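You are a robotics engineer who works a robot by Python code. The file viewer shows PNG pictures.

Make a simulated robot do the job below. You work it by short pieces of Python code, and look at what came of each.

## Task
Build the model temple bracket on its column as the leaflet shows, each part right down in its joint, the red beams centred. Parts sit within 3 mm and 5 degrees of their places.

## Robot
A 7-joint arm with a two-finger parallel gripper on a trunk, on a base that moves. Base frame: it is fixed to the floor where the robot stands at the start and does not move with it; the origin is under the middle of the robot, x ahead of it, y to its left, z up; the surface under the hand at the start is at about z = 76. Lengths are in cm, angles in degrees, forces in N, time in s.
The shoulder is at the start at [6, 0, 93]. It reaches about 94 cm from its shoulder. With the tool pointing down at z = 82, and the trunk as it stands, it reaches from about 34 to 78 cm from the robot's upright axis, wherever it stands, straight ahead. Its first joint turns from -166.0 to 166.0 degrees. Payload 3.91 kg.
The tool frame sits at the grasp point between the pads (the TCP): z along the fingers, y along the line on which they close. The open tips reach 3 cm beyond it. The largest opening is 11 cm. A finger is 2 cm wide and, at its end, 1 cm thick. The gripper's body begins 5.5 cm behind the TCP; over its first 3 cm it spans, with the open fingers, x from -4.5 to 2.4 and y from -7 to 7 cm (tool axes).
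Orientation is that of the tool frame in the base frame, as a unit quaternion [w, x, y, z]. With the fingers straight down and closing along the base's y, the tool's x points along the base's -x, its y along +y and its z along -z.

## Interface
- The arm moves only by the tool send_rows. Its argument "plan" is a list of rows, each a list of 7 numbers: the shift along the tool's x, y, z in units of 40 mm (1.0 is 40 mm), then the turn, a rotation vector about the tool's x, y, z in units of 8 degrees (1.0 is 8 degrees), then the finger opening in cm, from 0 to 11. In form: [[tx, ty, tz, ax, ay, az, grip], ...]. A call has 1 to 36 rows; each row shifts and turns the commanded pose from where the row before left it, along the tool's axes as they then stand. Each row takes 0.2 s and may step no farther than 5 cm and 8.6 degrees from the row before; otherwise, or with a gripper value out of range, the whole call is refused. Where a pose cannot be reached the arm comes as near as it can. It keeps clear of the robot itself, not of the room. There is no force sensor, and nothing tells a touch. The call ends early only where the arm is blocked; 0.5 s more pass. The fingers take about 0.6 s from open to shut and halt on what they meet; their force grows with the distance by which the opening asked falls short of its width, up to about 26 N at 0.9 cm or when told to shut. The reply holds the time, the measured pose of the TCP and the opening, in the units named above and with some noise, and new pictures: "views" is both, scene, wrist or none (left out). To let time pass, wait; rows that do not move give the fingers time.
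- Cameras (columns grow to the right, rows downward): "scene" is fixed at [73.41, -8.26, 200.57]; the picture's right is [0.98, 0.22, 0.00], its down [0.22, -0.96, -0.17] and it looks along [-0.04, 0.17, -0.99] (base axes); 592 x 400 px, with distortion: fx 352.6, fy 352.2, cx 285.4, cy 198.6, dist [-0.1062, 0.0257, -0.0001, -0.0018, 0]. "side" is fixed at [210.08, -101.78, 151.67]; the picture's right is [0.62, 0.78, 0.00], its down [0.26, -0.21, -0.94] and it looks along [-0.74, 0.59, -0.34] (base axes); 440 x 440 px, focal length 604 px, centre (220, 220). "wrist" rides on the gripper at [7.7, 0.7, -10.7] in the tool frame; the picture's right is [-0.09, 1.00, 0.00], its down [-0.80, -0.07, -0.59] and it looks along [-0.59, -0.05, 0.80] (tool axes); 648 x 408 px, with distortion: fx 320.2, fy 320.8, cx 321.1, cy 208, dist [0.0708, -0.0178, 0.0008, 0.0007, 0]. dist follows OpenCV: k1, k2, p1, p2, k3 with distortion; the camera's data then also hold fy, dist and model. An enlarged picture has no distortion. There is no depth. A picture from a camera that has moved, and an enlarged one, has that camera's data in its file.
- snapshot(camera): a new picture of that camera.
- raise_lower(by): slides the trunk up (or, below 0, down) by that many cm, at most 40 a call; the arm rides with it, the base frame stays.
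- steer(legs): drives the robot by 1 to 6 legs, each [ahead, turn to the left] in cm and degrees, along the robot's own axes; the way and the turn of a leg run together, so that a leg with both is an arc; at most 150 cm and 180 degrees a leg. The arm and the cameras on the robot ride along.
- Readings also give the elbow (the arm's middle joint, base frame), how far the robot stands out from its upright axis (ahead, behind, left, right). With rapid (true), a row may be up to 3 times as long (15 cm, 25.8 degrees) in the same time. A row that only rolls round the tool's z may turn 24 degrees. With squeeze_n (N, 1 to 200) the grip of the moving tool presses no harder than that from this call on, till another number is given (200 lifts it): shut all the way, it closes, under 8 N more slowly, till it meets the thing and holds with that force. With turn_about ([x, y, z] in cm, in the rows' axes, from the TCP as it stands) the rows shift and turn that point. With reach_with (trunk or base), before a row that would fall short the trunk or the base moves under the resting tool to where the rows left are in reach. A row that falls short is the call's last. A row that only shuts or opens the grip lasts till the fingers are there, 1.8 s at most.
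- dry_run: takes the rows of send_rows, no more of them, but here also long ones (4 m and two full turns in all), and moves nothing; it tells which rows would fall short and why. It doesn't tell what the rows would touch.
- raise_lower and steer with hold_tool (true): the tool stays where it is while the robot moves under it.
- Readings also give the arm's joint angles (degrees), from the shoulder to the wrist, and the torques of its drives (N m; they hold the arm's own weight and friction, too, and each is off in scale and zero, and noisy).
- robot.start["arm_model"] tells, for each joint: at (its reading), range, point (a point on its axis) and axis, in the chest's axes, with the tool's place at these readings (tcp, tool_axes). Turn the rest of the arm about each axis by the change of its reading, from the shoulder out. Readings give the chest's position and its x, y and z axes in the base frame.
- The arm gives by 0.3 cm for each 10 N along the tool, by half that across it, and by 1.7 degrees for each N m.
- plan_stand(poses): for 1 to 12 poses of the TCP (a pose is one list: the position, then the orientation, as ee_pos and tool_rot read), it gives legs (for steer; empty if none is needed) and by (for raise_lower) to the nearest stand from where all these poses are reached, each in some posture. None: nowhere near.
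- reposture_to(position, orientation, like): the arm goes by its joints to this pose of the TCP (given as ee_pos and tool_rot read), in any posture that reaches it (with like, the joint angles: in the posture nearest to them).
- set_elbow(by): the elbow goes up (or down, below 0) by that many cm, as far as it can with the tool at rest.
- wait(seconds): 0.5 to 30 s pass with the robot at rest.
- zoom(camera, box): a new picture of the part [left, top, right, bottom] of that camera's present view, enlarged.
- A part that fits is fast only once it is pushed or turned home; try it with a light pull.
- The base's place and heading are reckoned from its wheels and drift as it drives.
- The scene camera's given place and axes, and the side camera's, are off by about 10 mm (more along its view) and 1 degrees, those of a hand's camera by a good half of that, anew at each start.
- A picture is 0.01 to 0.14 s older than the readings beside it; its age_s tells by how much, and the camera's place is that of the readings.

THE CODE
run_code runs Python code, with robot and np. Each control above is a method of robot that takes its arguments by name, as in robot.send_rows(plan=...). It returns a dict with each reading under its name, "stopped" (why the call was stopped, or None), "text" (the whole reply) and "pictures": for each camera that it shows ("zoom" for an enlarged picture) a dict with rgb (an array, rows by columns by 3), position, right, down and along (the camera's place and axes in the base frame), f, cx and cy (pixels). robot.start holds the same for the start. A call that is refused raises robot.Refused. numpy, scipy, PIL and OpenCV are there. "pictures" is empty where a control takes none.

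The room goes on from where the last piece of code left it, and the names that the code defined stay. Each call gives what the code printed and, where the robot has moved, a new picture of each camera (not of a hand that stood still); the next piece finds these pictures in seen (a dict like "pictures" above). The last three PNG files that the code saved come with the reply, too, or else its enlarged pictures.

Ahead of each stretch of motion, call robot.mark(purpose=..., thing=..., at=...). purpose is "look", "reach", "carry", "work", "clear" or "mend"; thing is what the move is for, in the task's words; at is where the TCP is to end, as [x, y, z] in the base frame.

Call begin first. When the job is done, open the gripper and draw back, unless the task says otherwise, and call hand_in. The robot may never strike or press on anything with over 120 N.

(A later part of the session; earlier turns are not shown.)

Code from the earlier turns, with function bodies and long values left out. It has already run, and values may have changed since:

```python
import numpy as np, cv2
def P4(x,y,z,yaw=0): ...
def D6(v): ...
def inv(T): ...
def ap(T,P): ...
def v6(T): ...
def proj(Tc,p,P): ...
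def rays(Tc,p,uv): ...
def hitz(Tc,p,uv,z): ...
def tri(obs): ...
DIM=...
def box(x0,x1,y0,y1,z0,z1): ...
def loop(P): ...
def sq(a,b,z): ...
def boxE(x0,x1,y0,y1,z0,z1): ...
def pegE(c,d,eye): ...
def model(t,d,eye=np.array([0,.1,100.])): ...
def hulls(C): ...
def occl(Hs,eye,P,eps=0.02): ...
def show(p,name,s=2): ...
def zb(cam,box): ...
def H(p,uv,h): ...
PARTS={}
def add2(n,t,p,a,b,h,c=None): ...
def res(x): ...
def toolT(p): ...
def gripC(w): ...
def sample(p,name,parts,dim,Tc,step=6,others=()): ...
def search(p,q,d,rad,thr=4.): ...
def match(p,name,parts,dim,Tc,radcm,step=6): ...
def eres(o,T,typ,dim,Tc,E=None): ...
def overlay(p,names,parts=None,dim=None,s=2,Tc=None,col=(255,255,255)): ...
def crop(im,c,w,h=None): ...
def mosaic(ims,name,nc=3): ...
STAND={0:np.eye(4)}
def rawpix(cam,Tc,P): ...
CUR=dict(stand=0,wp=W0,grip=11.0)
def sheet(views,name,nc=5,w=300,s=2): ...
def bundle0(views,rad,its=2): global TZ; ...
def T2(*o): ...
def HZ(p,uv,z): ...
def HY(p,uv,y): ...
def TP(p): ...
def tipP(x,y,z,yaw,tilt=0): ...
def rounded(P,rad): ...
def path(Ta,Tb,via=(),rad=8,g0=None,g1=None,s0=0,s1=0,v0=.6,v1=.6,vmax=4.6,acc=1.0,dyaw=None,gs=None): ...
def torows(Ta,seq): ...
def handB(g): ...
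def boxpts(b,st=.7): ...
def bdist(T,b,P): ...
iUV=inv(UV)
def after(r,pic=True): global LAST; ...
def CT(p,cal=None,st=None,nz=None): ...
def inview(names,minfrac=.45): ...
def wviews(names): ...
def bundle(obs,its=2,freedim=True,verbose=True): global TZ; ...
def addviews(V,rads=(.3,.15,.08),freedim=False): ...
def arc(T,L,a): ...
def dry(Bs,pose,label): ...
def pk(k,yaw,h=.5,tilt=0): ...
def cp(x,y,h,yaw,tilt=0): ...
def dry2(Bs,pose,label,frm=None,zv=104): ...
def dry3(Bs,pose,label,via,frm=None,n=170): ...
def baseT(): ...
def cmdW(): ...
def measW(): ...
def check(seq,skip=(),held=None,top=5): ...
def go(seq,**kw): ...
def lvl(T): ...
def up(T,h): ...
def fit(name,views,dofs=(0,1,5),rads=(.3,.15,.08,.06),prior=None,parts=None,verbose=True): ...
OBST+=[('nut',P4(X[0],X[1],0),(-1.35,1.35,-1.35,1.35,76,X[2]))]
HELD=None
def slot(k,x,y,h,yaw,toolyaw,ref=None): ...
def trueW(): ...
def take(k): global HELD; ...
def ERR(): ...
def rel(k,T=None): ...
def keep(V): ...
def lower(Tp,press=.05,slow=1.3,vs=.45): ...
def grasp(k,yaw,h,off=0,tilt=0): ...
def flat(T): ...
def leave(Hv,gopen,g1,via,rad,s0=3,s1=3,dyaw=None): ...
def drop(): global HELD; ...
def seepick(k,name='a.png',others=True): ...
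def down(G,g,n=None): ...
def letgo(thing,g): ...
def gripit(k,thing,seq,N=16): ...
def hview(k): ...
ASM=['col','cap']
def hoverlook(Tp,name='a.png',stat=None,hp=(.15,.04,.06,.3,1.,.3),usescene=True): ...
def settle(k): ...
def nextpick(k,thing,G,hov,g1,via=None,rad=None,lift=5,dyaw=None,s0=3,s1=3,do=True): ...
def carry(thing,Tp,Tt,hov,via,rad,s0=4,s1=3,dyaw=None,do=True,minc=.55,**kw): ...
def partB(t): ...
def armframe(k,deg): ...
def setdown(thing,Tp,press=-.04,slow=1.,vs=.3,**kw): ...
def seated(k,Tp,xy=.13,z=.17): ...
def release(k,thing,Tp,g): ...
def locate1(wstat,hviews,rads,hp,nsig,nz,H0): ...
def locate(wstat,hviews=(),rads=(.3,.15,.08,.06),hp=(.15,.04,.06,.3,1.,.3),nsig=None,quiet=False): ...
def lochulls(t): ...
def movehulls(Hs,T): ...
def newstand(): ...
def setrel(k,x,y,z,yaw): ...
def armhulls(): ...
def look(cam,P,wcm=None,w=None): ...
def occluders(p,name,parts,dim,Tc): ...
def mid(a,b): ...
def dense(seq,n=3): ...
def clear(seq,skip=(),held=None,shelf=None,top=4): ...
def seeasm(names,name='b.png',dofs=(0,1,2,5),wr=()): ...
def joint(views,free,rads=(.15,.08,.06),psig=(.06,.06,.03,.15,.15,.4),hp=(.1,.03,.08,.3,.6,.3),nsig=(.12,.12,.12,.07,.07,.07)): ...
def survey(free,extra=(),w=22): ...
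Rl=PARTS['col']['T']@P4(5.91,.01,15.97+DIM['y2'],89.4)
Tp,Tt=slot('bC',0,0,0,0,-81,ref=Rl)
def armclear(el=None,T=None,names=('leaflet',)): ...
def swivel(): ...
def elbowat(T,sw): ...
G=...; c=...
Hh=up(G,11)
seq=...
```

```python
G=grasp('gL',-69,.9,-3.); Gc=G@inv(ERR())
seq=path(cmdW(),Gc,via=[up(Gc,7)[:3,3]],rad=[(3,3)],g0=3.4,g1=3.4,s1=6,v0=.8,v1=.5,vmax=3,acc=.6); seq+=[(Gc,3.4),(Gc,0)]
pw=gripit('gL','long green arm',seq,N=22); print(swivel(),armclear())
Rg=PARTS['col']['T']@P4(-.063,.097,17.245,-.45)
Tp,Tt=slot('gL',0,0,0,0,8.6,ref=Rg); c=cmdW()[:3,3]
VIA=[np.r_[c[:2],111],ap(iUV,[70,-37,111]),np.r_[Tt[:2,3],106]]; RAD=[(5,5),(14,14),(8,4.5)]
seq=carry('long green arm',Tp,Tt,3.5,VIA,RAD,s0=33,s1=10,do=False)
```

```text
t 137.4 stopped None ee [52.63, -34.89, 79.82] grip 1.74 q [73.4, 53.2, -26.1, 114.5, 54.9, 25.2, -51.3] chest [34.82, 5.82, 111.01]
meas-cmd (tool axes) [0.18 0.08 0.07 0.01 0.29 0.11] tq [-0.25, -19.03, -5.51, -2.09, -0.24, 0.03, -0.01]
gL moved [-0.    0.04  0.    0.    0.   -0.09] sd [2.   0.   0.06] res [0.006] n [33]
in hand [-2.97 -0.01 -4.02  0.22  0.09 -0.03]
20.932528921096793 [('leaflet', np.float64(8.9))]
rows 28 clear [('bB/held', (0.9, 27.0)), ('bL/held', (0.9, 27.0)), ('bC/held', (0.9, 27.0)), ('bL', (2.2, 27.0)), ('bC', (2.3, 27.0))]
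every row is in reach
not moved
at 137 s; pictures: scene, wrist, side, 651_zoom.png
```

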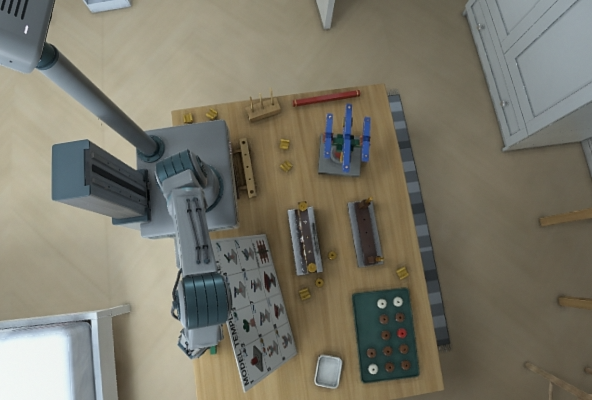

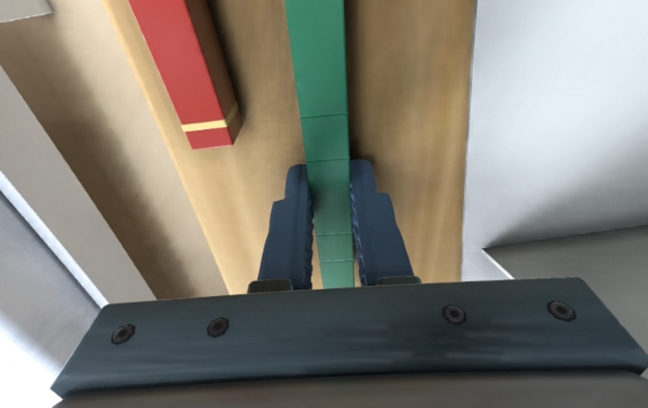

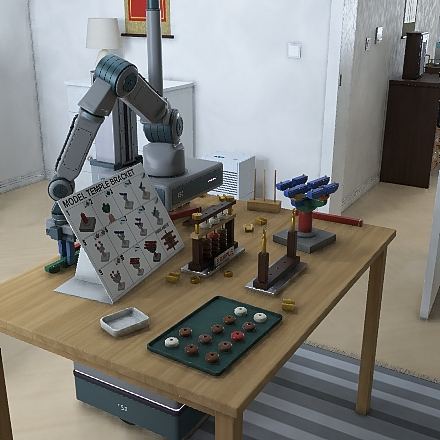

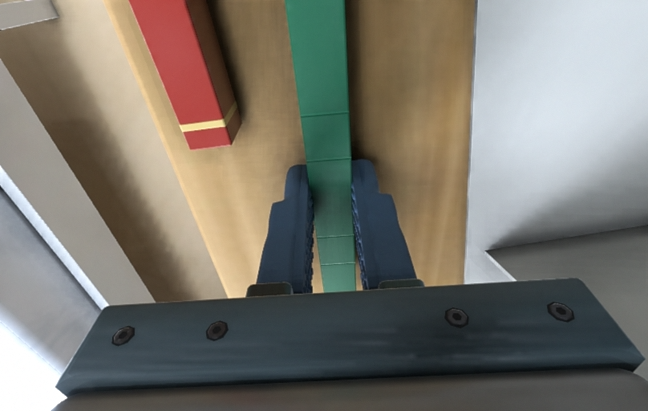

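```python
cl=dict(clear(seq,(),HELD,baseT(),40)); print({k:v for k,v in cl.items() if 'leaf' in k or 'gus' in k or 'shelf' in k or 'r3' in k})
if min(cl['leaflet'][0],cl['leaflet/held'][0])>2.5:
    out=carry('long green arm',Tp,Tt,3.5,VIA,RAD,s0=33,s1=10,hp=(.2,.04,.15,.3,1.5,.3))
```

```text
{'r3/held': (2.9, 0.0), 'r3': (3.4, 0.0), 'gusset': (3.8, 0.0), 'leaflet': (4.1, 4.0), 'leaflet/held': (4.3, 9.7), 'gusset/held': (6.5, 5.0), 'shelf/held': (14.3, 14.3), 'shelf': (21.9, 1.0)}
rows 28 clear [('bB/held', (0.9, 27.0)), ('bL/held', (0.9, 27.0)), ('bC/held', (0.9, 27.0)), ('bL', (2.2, 27.0)), ('bC', (2.3, 27.0))]
every row is in reach
t 143.4 stopped None ee [85.48, 35.12, 100.65] grip 1.74 q [-25.7, 34.2, -21.5, 98.2, 15.4, 50.7, 10.9] chest [34.79, 5.89, 111.09]
meas-cmd (tool axes) [-0.04  0.04  0.   -0.26  0.26  0.26] tq [-0.2, -19.6, -3.44, -5.15, -0.21, 0.03, -0.03]
hand [ 0.06 -0.06  0.09 -0.03 -0.01 -0.05] seat [-0.03  0.   -0.07  0.26 -0.04 -0.06] scores [289, 289]
y5/wr:157/158:0.011 y6/wr:159/159:0.010 bL/wr:224/225:0.020 y8/wr:270/296:0.015 bC/wr:85/101:0.020 gL/wr:35/35:0.005 gL/si:165/165:0.022 gL/sc:101/102:0.018
gL vs slot [-0.01  0.01  3.49  0.04  0.21 -0.14]  on column [-0.07  0.11 20.74]
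at 143 s; pictures: scene, wrist, side, a.png
```

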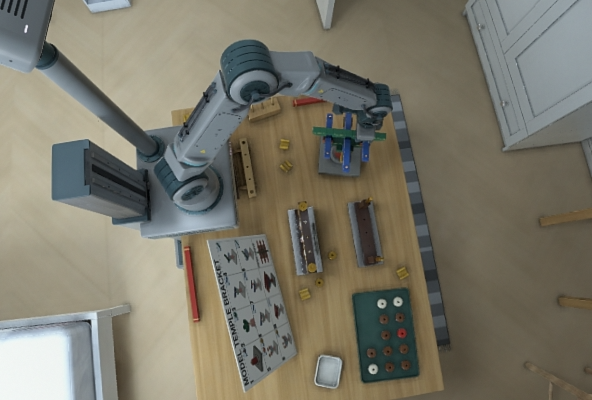

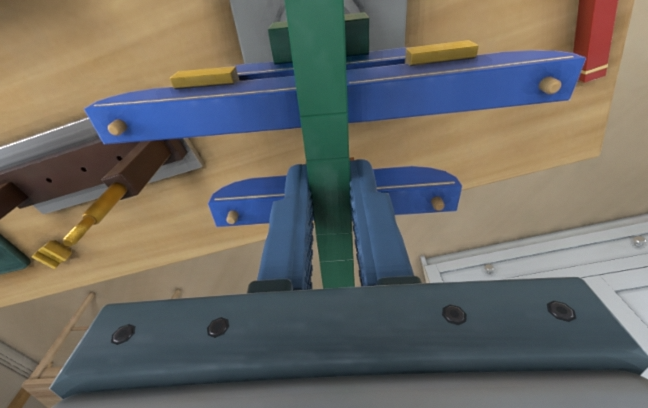

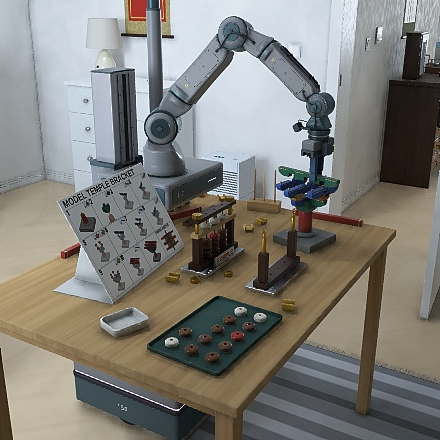

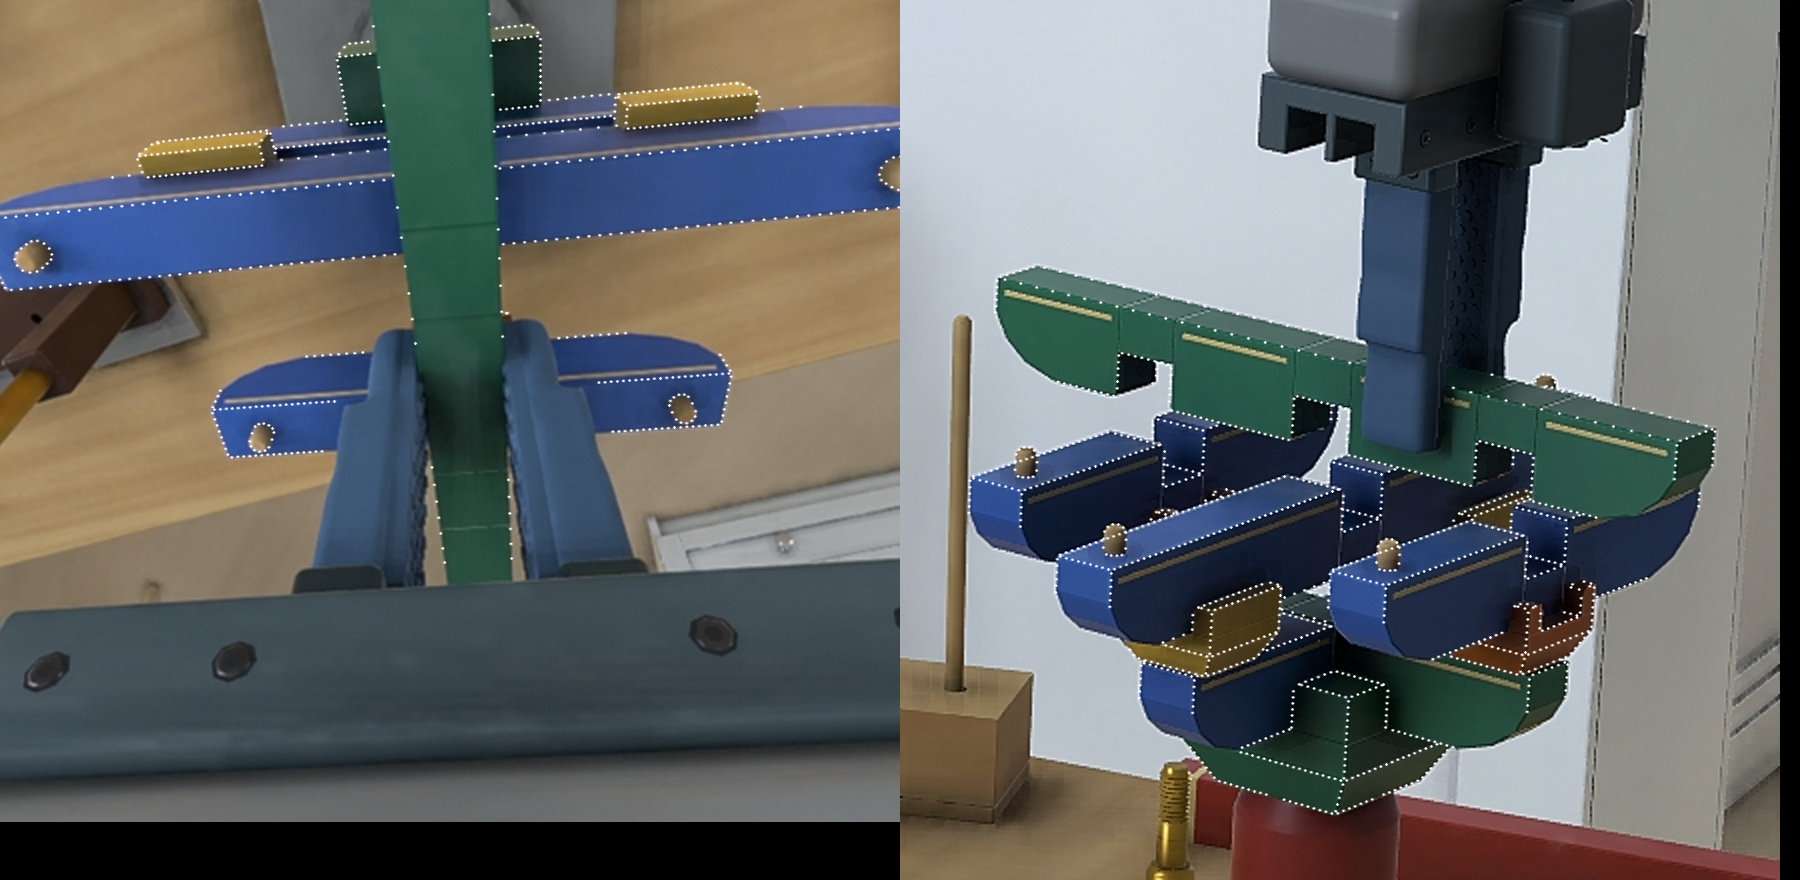

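```python
out=setdown('long green arm',up(Tp,1.7),0,slow=1.5,vs=.3)
print('vs final slot',v6(inv(Tp)@PARTS['gL']['T']).round(2))
```

```text
t 145.0 stopped None ee [85.39, 35.01, 98.84] grip 1.74 q [-25.3, 35.6, -20.9, 98.9, 16.0, 48.5, 10.4] chest [34.79, 5.89, 111.09]
meas-cmd (tool axes) [ 0.    0.1  -0.13 -0.34  0.48  0.33] tq [-0.14, -19.32, -3.29, -5.39, -0.13, -0.08, -0.03]
hand [ 0.03 -0.12  0.14  0.02 -0.03 -0.01] seat [ 0.   -0.01 -0.    0.24 -0.04 -0.01] scores [287, 287]
y5/wr:157/158:0.010 y6/wr:160/160:0.010 bL/wr:229/230:0.021 y8/wr:275/306:0.015 bC/wr:90/107:0.021 gL/wr:35/35:0.008 gL/si:140/140:0.019 gL/sc:99/101:0.019
gL vs slot [-0.03 -0.01  0.09 -0.22  0.16 -0.11]  on column [-0.09  0.09 19.04]
vs final slot [-0.03 -0.01  1.79 -0.22  0.16 -0.11]
at 145 s; pictures: scene, wrist, side, a.png
```

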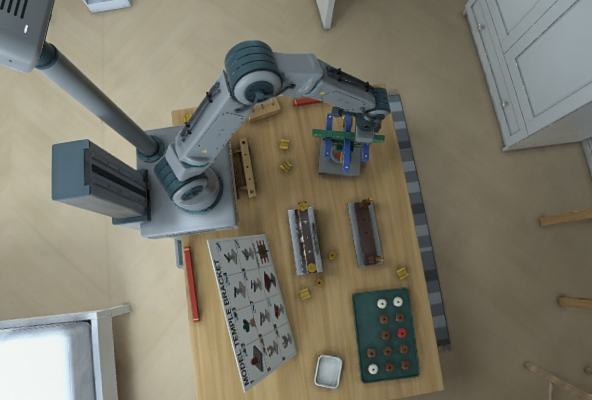

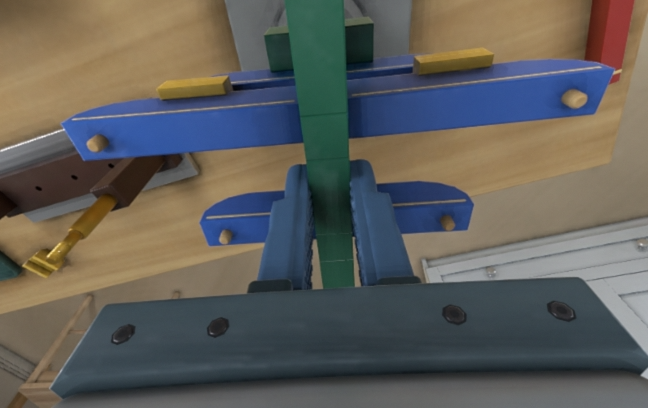

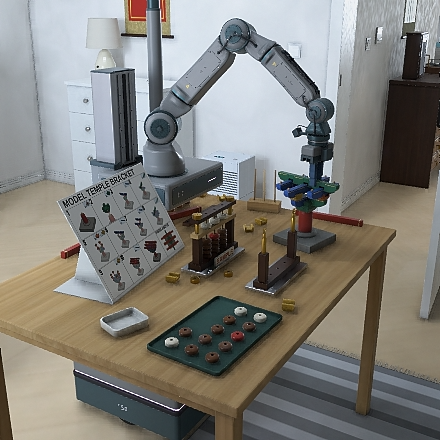

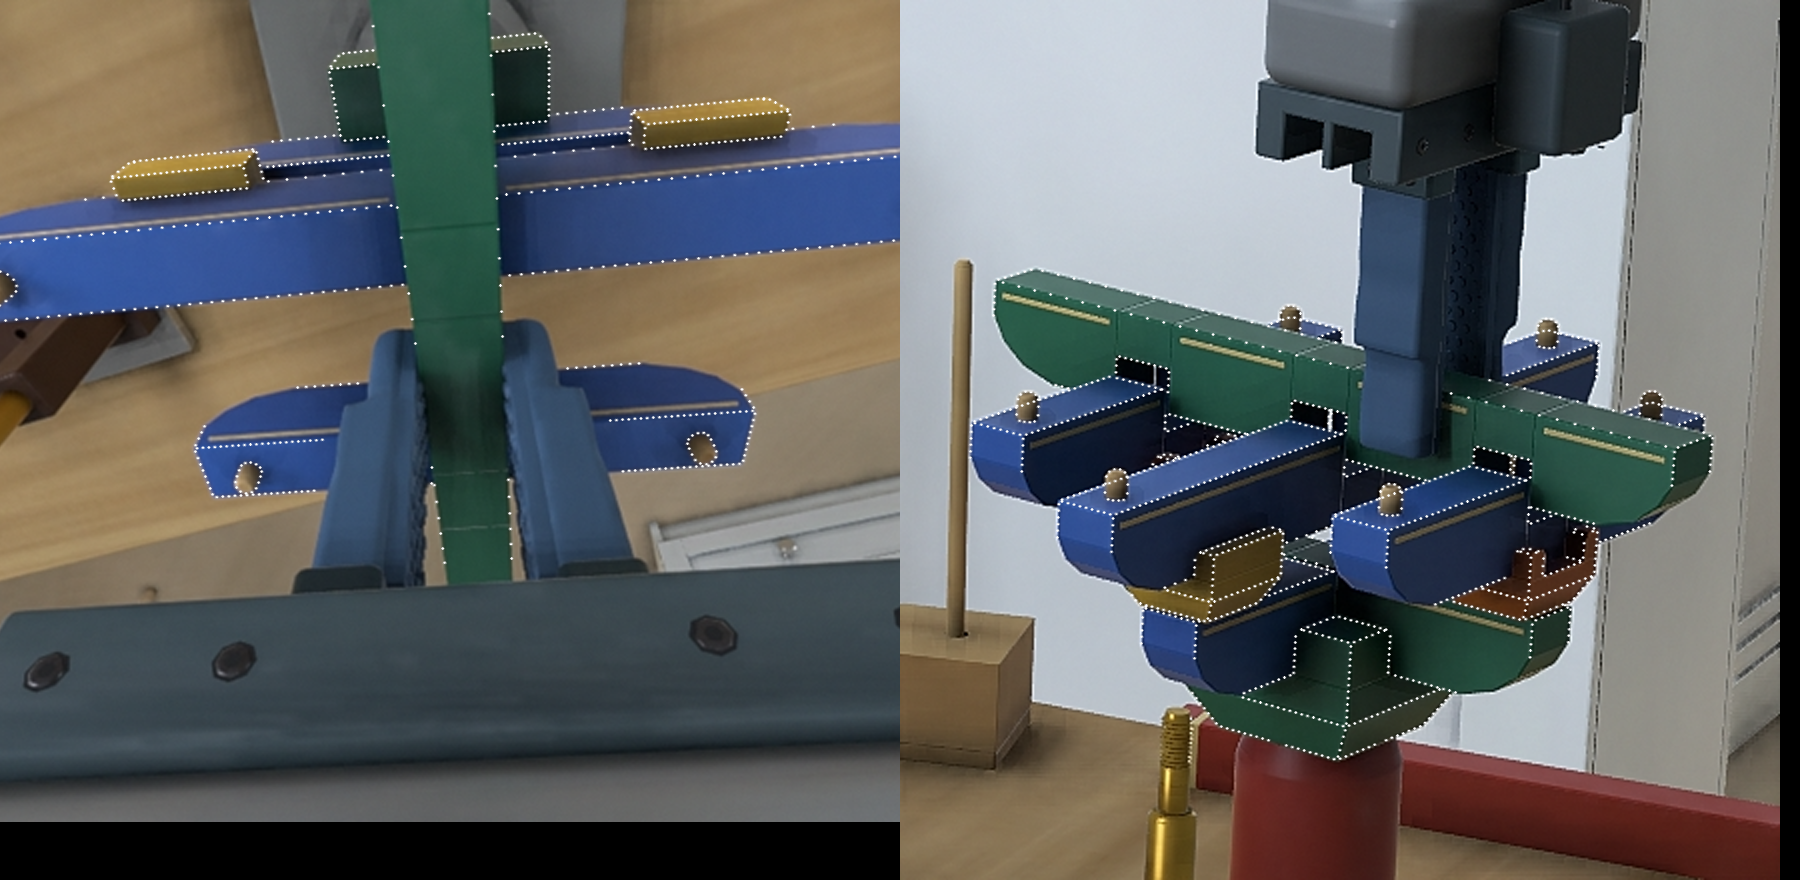

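```python
out=setdown('long green arm',Tp,.02,slow=1.5,vs=.3)
```

```text
t 146.6 stopped None ee [85.37, 35.01, 97.05] grip 1.74 q [-25.7, 37.3, -21.4, 99.6, 17.6, 46.2, 8.6] chest [34.8, 5.88, 111.05]
meas-cmd (tool axes) [-0.04 -0.01 -0.07 -0.16  0.32 -0.08] tq [0.22, -19.02, -3.38, -5.02, -0.09, -0.21, 0.01]
hand [ 0.05 -0.04  0.03 -0.02 -0.13 -0.  ] seat [ 0.   -0.   -0.01  0.06 -0.01  0.04] scores [293, 293]
y5/wr:160/161:0.011 y6/wr:163/163:0.007 bL/wr:191/242:0.015 y8/wr:277/319:0.012 bC/wr:103/113:0.019 gL/wr:34/34:0.013 gL/si:96/96:0.011 gL/sc:83/83:0.015
gL vs slot [ 0.04 -0.06  0.02 -0.21 -0.27  0.37]  on column [-0.02  0.04 17.27]
at 147 s; pictures: scene, wrist, side, a.png
```

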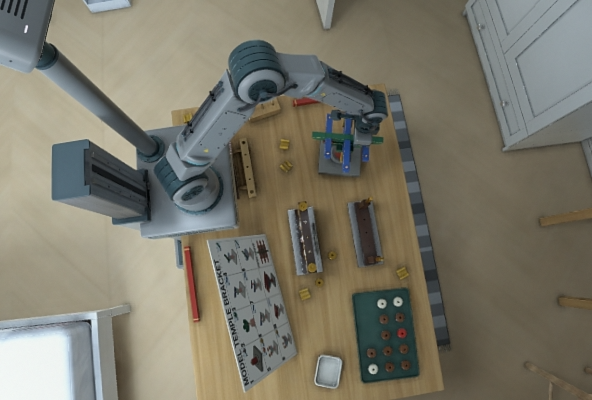

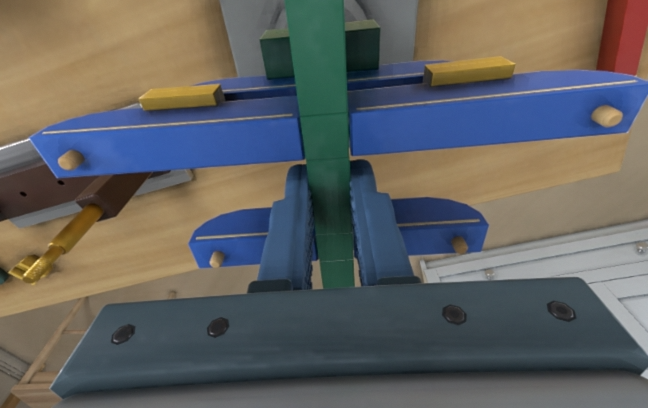

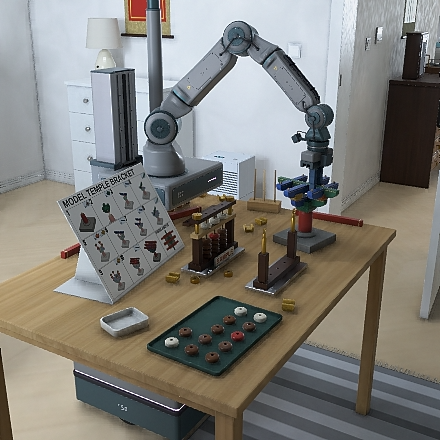

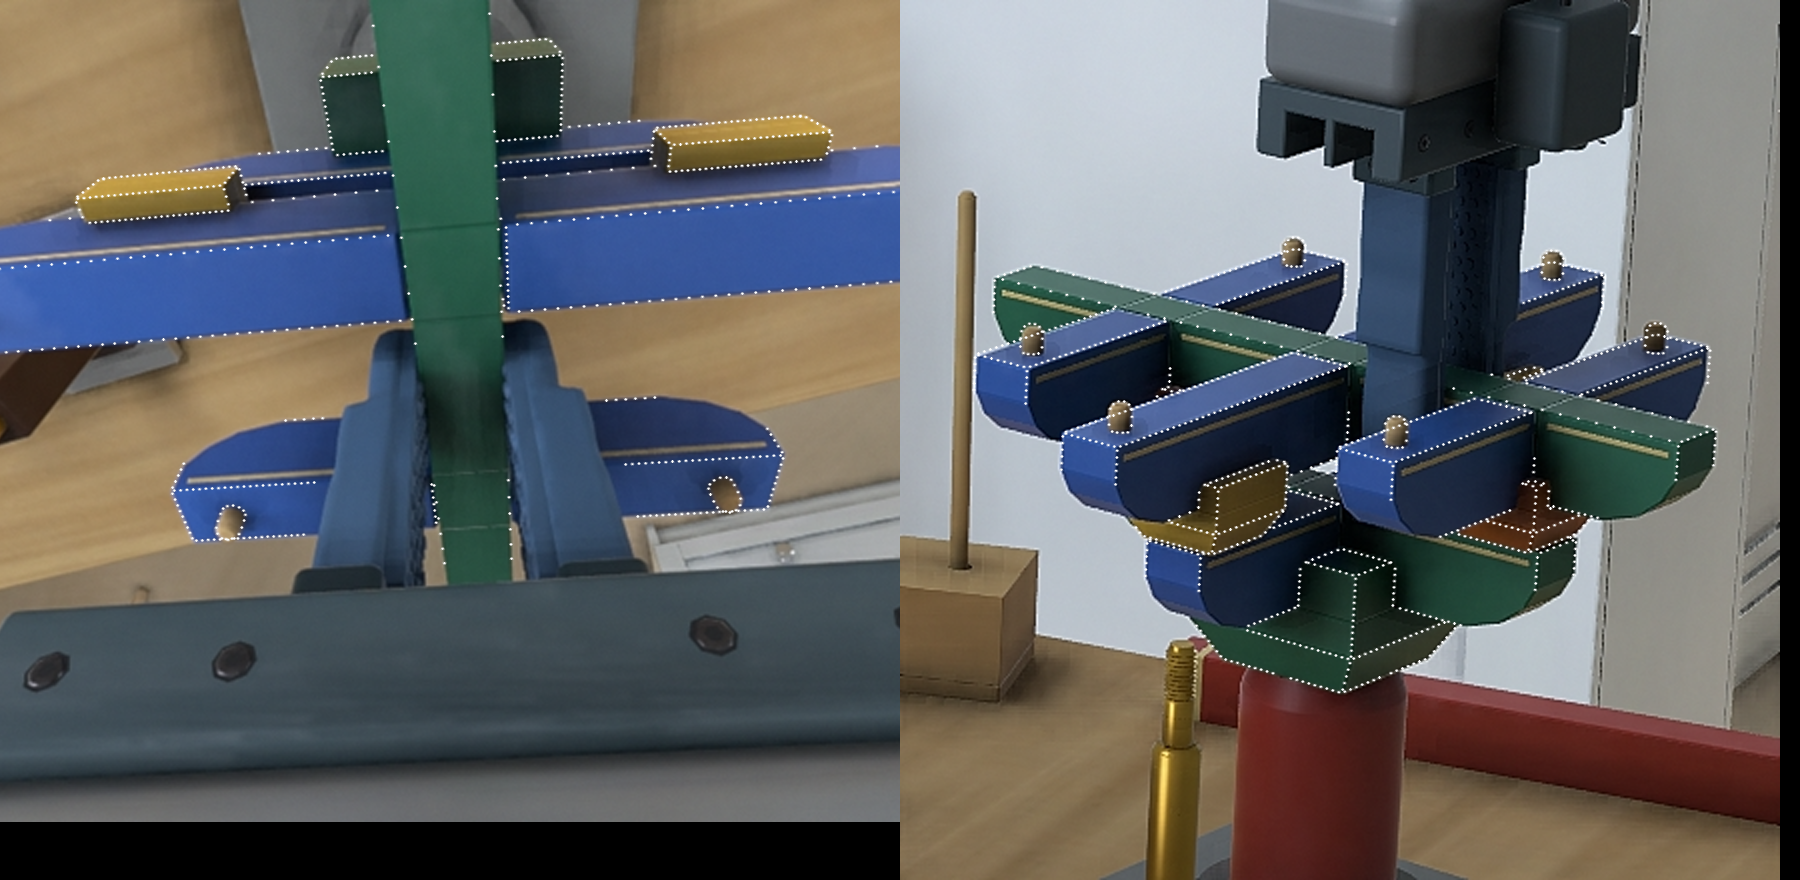

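```python
release('gL','long green arm',Tp,3.1)
for y,t in((38.8,-13),(38.8,-17)):
    G=grasp('y8',y,.55,0,t); print('y8',y,t,clear([(G,4.5),(up(G,4),4.5)],['y8'],None,None,3),[armclear(elbowat(G,s),G,('postS','postN','sample')) for s in(0,20)])
for y,t in((-146.8,0),(-146.8,12),(-146.8,18),(123,-12),(33,-8)):
    G=grasp('y7',y,.55,0,t); print('y7',y,t,clear([(G,4.5),(up(G,8),4.5),(up(G,14),4.5)],['y7'],None,None,3),armclear(elbowat(G,20),G,('leaflet','sample')))
```

```text
t 147.1 stopped None ee [85.37, 35.02, 97.03] grip 3.13 q [-25.7, 37.3, -21.4, 99.6, 17.6, 46.2, 8.6] chest [34.79, 5.89, 111.05]
meas-cmd (tool axes) [-0.04 -0.   -0.05 -0.14  0.34 -0.09] tq [-0.22, -19.94, -3.54, -4.86, -0.18, -0.11, 0.01]
y8 38.8 -13 [('postS', (3.0, 0.0)), ('frame', (3.8, 0.0)), ('nut', (17.4, 0.0))] [[('sample', np.float64(17.5)), ('postN', np.float64(26.0)), ('postN', np.float64(22.9)), ('postS', np.float64(14.0)), ('postS', np.float64(9.1))], [('sample', np.float64(17.7)), ('postN', np.float64(24.9)), ('postN', np.float64(21.4)), ('postS', np.float64(13.9)), ('postS', np.float64(8.8))]]
y8 38.8 -17 [('postS', (2.4, 0.0)), ('frame', (3.6, 0.0)), ('nut', (16.5, 0.0))] [[('sample', np.float64(17.4)), ('postN', np.float64(26.6)), ('postN', np.float64(23.6)), ('postS', np.float64(13.6)), ('postS', np.float64(9.1))], [('sample', np.float64(17.8)), ('postN', np.float64(25.4)), ('postN', np.float64(22.0)), ('postS', np.float64(13.6)), ('postS', np.float64(8.7))]]
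y7 -146.8 0 [('sample', (0.3, 0.0)), ('sampleBase', (3.0, 0.0)), ('nut', (3.2, 0.0))] [('leaflet', np.float64(18.2)), ('sample', np.float64(9.0))]
y7 -146.8 12 [('sample', (1.5, 0.0)), ('sampleBase', (3.2, 0.0)), ('nut', (3.2, 0.0))] [('leaflet', np.float64(13.7)), ('sample', np.float64(11.0))]
y7 -146.8 18 [('sample', (2.4, 0.0)), ('leaflet', (3.2, 0.0)), ('nut', (3.2, 0.0))] [('leaflet', np.float64(11.3)), ('sample', np.float64(12.4))]
y7 123 -12 [('nut', (1.0, 0.0)), ('sample', (3.2, 0.0)), ('leaflet', (4.4, 0.0))] [('leaflet', np.float64(18.3)), ('sample', np.float64(12.5))]
y7 33 -8 [('sample', (0.9, 0.0)), ('leaflet', (1.5, 0.0)), ('sampleBase', (3.1, 0.0))] [('leaflet', np.float64(15.2)), ('sample', np.float64(10.2))]
at 147 s; pictures: scene, wrist, side
```

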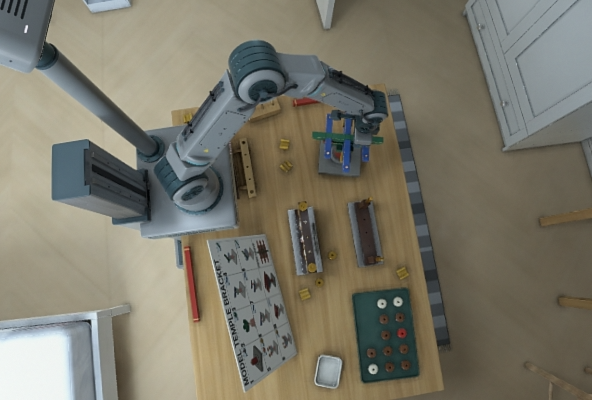

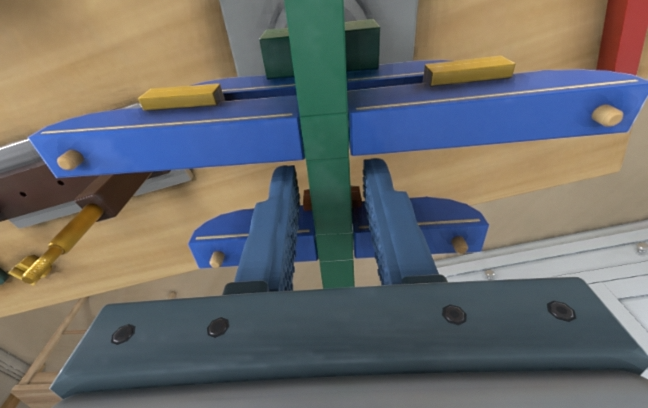

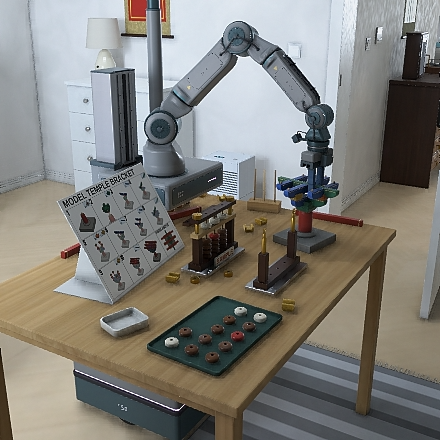

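```python
G=grasp('y8',38.8,.55,0,-13); c=cmdW()[:3,3]
pw=nextpick('y8','far yellow block',G,3.4,4.6,via=[c+[0,0,7],np.r_[G[:2,3],102]],rad=[(4,8),(12,12)],s0=4,s1=15)
print(swivel(),armclear(names=('postS',)))
seeasm(['bB','bL','bC','gL'])
```

```text
end clearance [('postS', (3.0, 0.0)), ('frame', (3.8, 0.0)), ('nut', (17.4, 0.0))]
rows 16 clear [('y8', (1.9, 15.0)), ('postS', (3.6, 15.0)), ('bC', (3.7, 0.3)), ('gL', (4.1, 0.0)), ('bL', (4.5, 0.0))]
every row is in reach
t 151.2 stopped None ee [111.81, -2.63, 82.68] grip 4.57 q [29.5, 74.1, -7.2, 47.9, 21.7, 51.6, -61.8] chest [34.8, 5.87, 111.04]
meas-cmd (tool axes) [ 0.14  0.13  0.24 -0.33  0.17  0.2 ] tq [-0.58, -27.51, -1.72, -6.06, 0.03, -0.24, -0.05]
hand [-0.01 -0.08 -0.08  0.01  0.    0.01] seat [0. 0. 0. 0. 0. 0.] scores [43, 43]
y8/wr:419/430:0.007
y8 moved [0.   0.   0.   0.   0.   0.05] sd [0.01 0.   0.18] res [0.006] n [419]
5.335725132969829 [('postS', np.float64(16.8)), ('postS', np.float64(11.6))]
bB moved [0.05 0.06 0.01 0.   0.   0.56] sd [0.01 0.01 0.01 0.07] res [0.011, 0.013] n [65, 129]
    bB on column [ -6.04   0.09  17.24   0.     0.   -89.94]
bL moved [ 0.01  0.   -0.    0.    0.    0.01] sd [0.01 0.01 0.01 0.04] res [0.012, 0.01] n [121, 172]
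    bL on column [ -0.05   0.08  17.25  -0.    -0.   -90.17]
bC moved [-0.03 -0.01  0.01  0.    0.    0.54] sd [0.01 0.01 0.01 0.06] res [0.012, 0.016] n [112, 131]
    bC on column [  5.94   0.08  17.25  -0.    -0.   -90.37]
gL moved [0.01 0.01 0.02 0.   0.   0.08] sd [0.01 0.01 0.01 0.06] res [0.008, 0.021] n [102, 116]
    gL on column [-0.01  0.04 17.26  0.    0.    0.  ]
at 151 s; pictures: scene, wrist, side, a.png, b.png
```

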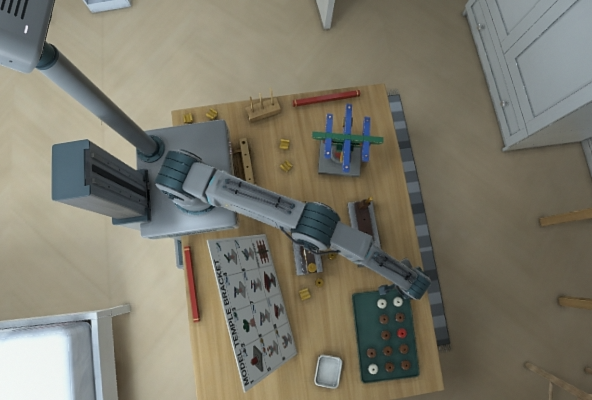

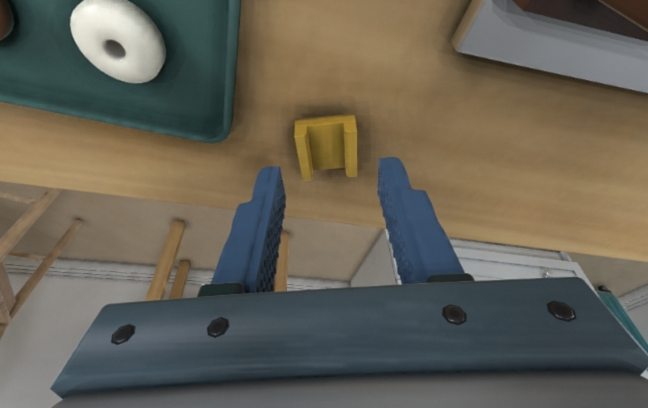

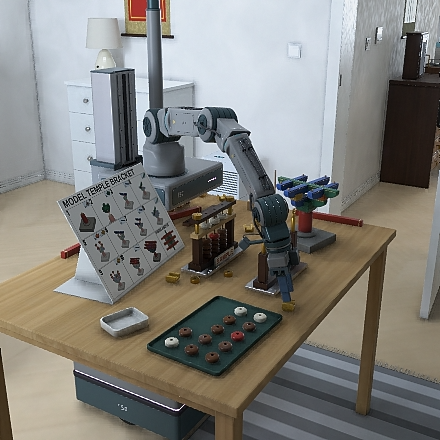

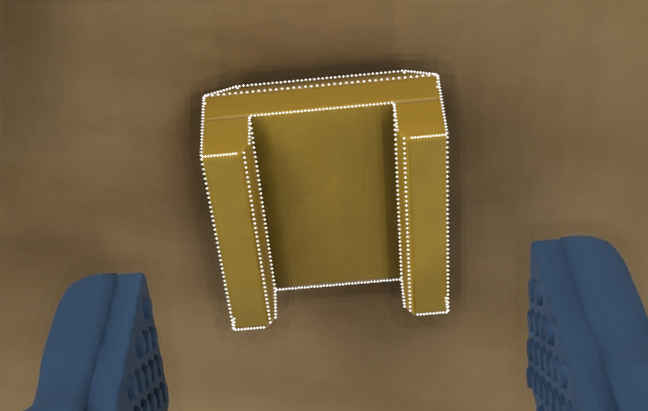

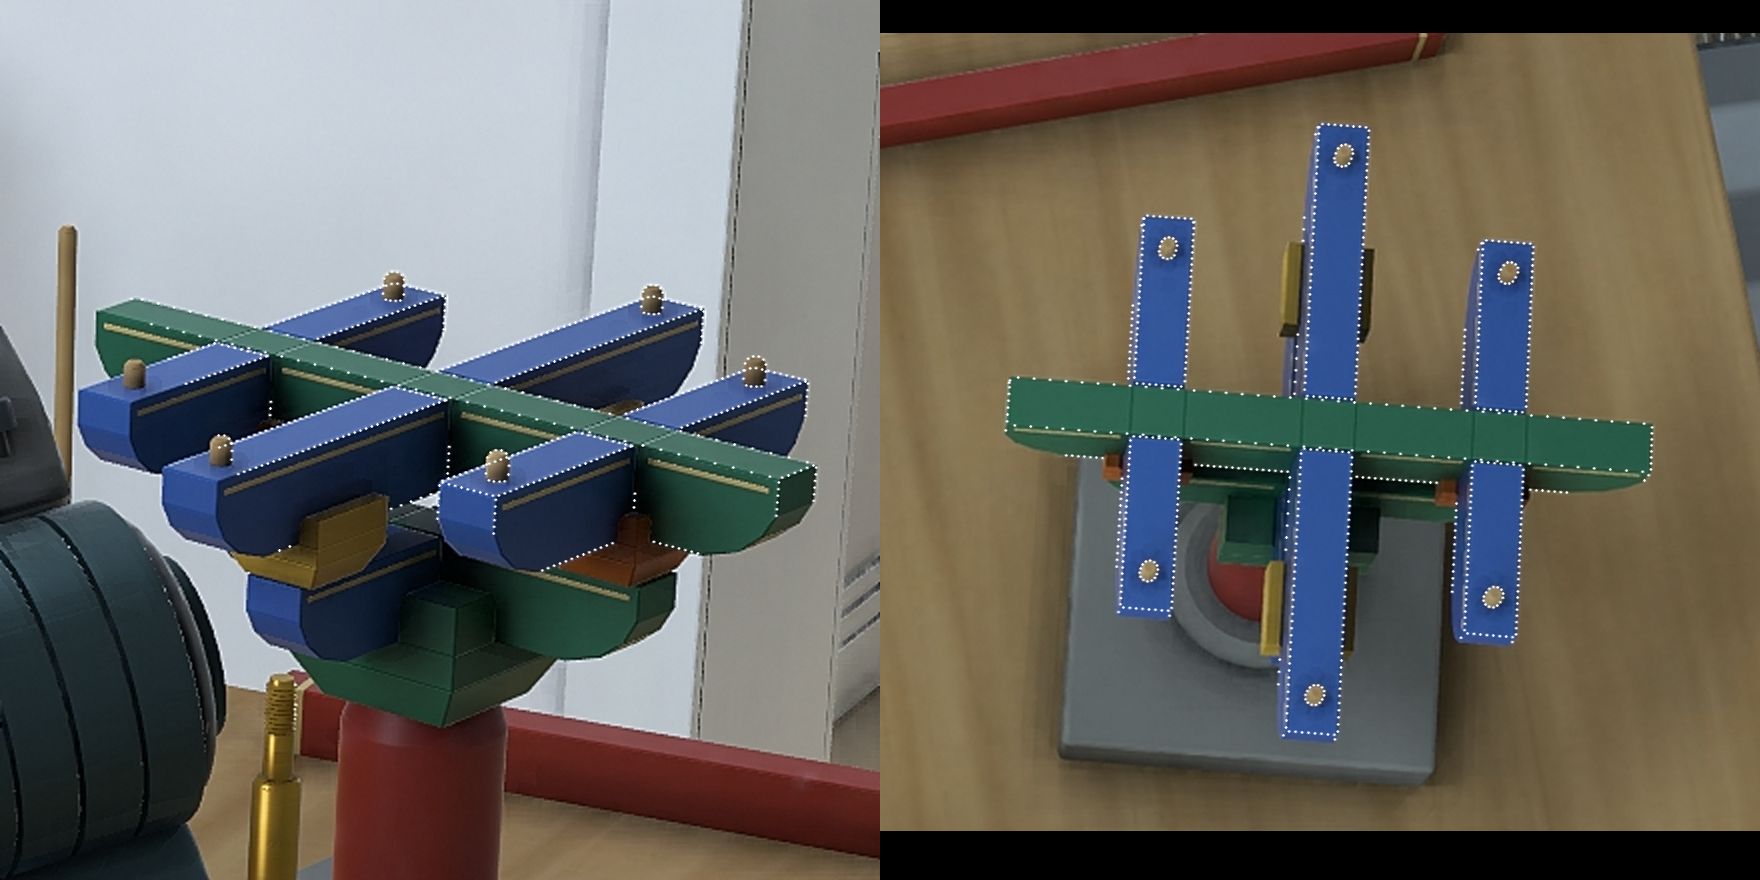

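```python
def pegslot(k,arm,side,toolyaw):
    p=DIM['pl' if PARTS[arm]['t']=='bl' else 'ps']
    return slot(k,side*p,0,DIM['H']+.025,0,toolyaw,ref=armframe(arm,90))
G=grasp('y8',38.8,.55,0,-13); pw=gripit('y8','far yellow block',down(G,4.4),N=14)
Tp,Tt=pegslot('y8','bC',-1,-81); c=cmdW()[:3,3]
out=carry('far yellow block',Tp,Tt,1.5,[np.r_[c[:2],104],np.r_[Tt[:2,3],104.5]],[(11,10),(9,3.5)],s0=13,hp=(.2,.04,.15,.3,1.5,.3))
```

```text
t 153.4 stopped None ee [111.68, -2.54, 79.39] grip 3.08 q [29.6, 77.6, -6.8, 46.1, 21.7, 49.3, -62.0] chest [34.8, 5.87, 111.04]
meas-cmd (tool axes) [-0.03  0.07  0.08 -0.03  0.12  0.25] tq [-0.09, -26.63, -1.83, -6.36, -0.02, -0.08, 0.02]
y8 moved [0.1  0.01 0.   0.   0.   0.04] sd [0.01 0.01 0.21] res [0.012] n [199]
in hand [-0.18  0.   -3.64  0.29 13.04  0.13]
rows 22 clear [('bC/held', (0.8, 21.0)), ('bC', (1.4, 21.0)), ('postS', (3.3, 0.0)), ('bL/held', (3.8, 21.0)), ('gL/held', (3.8, 21.0))]
every row is in reach
t 158.2 stopped None ee [89.31, 30.17, 101.02] grip 3.08 q [-42.2, 48.1, -53.2, 92.2, 27.8, 60.8, 87.3] chest [34.7, 5.87, 111.18]
meas-cmd (tool axes) [ 0.09  0.23 -0.02  0.01  0.15  0.1 ] tq [-0.25, -19.67, -7.63, -4.41, -0.34, -0.15, -0.04]
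hand [-0.1  -0.16  0.02 -0.05  0.1  -0.05] seat [-0.11 -0.01 -0.16 -0.08  0.02 -0.01] scores [287, 286]
y6/wr:167/168:0.008 bB/wr:95/95:0.019 bL/wr:97/97:0.019 r3/wr:47/109:0.009 gL/wr:63/63:0.017 y8/wr:303/322:0.006 y8/si:74/74:0.019 y8/sc:49/51:0.014
y8 vs slot [ 0.07  0.07  1.68  0.13  0.27 -0.02]  on column [ 5.97 -5.97 21.52]
at 158 s; pictures: scene, wrist, side, a.png
```

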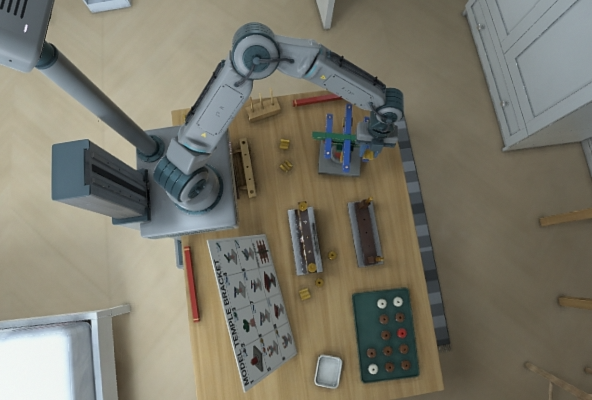

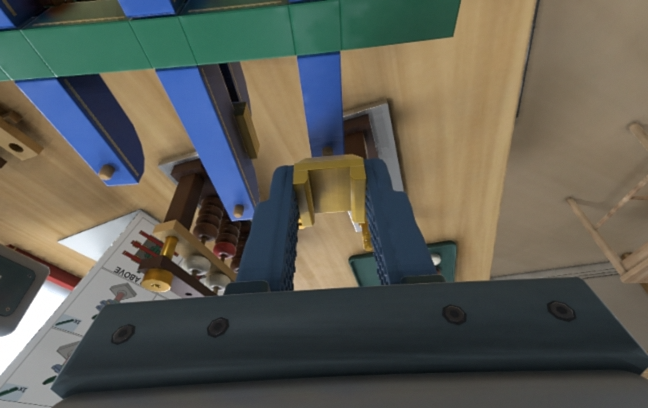

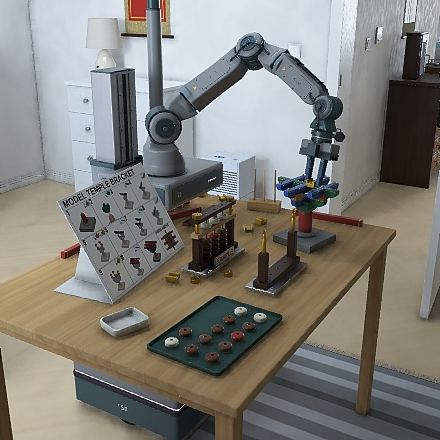

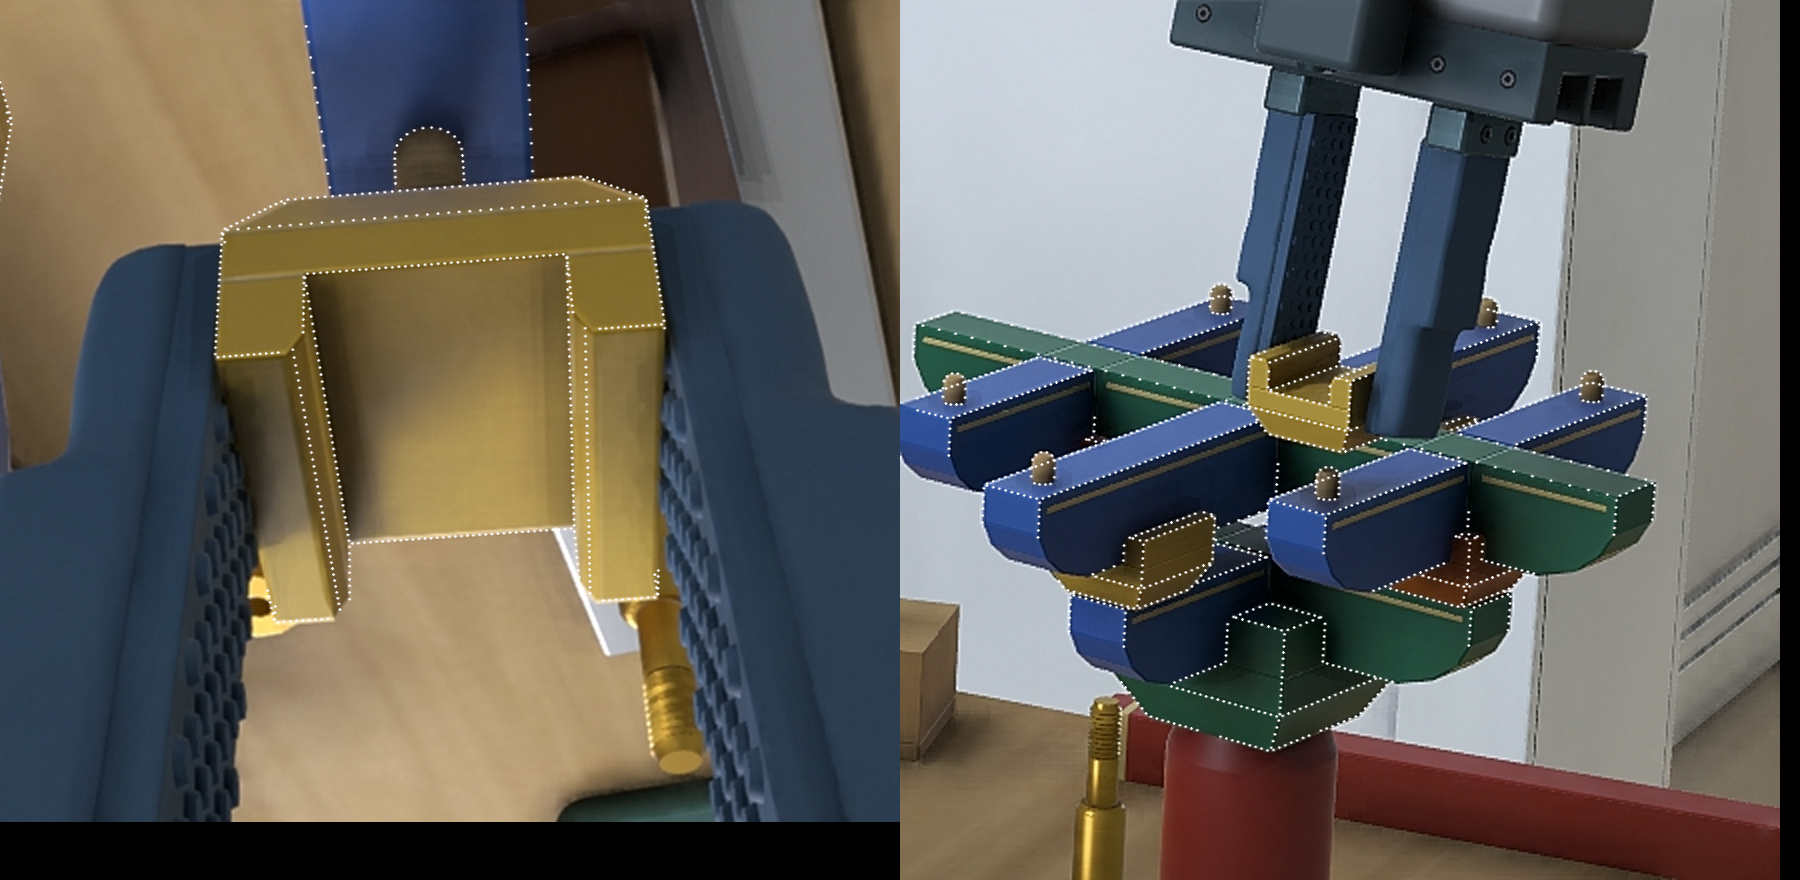

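```python
out=setdown('far yellow block',Tp,-.02)
if release('y8','far yellow block',Tp,4.4):
    G=grasp('y7',-146.8,.62,0,18); c=cmdW()[:3,3]; print(swivel(),[armclear(elbowat(G,s),G,('leaflet','sample')) for s in(0,30,55)])
    V7=[c+[0,0,5],np.r_[G[:2,3]+[1,-1.5],103]]; R7=[(3,8),(9,10)]
    seq=nextpick('y7','yellow block by the sample',G,3.4,4.6,via=V7,rad=R7,s0=3.5,s1=16,do=False)
```

```text
t 159.7 stopped None ee [89.11, 30.14, 99.14] grip 3.08 q [-41.9, 49.1, -52.2, 93.1, 28.6, 58.9, 87.1] chest [34.71, 5.86, 111.18]
meas-cmd (tool axes) [ 0.01  0.04 -0.06 -0.01  0.44  0.11] tq [0.31, -19.18, -7.35, -4.22, -0.28, -0.09, -0.07]
hand [-0.02 -0.07  0.07 -0.07 -0.11 -0.05] seat [ 0.01  0.   -0.01 -0.05  0.35  0.01] scores [235, 237]
y6/wr:163/165:0.011 bB/wr:90/90:0.016 r3/wr:32/86:0.024 gL/wr:93/93:0.019 y8/wr:310/321:0.006 y8/si:73/74:0.021 y8/sc:49/50:0.008
y8 vs slot [-0.02 -0.1   0.02  0.1   0.43  0.  ]  on column [ 5.8  -5.88 19.86]
t 160.3 stopped None ee [89.11, 30.16, 99.13] grip 4.35 q [-41.9, 49.2, -52.2, 93.1, 28.6, 58.9, 87.1] chest [34.7, 5.86, 111.18]
meas-cmd (tool axes) [ 0.03  0.03 -0.06 -0.01  0.44  0.11] tq [-0.17, -19.32, -7.89, -4.48, -0.34, 0.0, 0.0]
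36.842627755847296 [[('leaflet', np.float64(11.3)), ('sample', np.float64(12.4))], [('leaflet', np.float64(11.3)), ('sample', np.float64(12.3))], [('leaflet', np.float64(11.3)), ('sample', np.float64(10.9))]]
end clearance [('sample', (2.4, 0.0)), ('nut', (3.2, 0.0)), ('leaflet', (3.3, 0.0))]
rows 17 clear [('y7', (1.9, 16.0)), ('sample', (2.4, 15.0)), ('y8', (2.8, 0.0)), ('sampleBase', (3.6, 16.0)), ('bL', (4.3, 0.7))]
every row is in reach
at 160 s; pictures: scene, wrist, side, a.png
```

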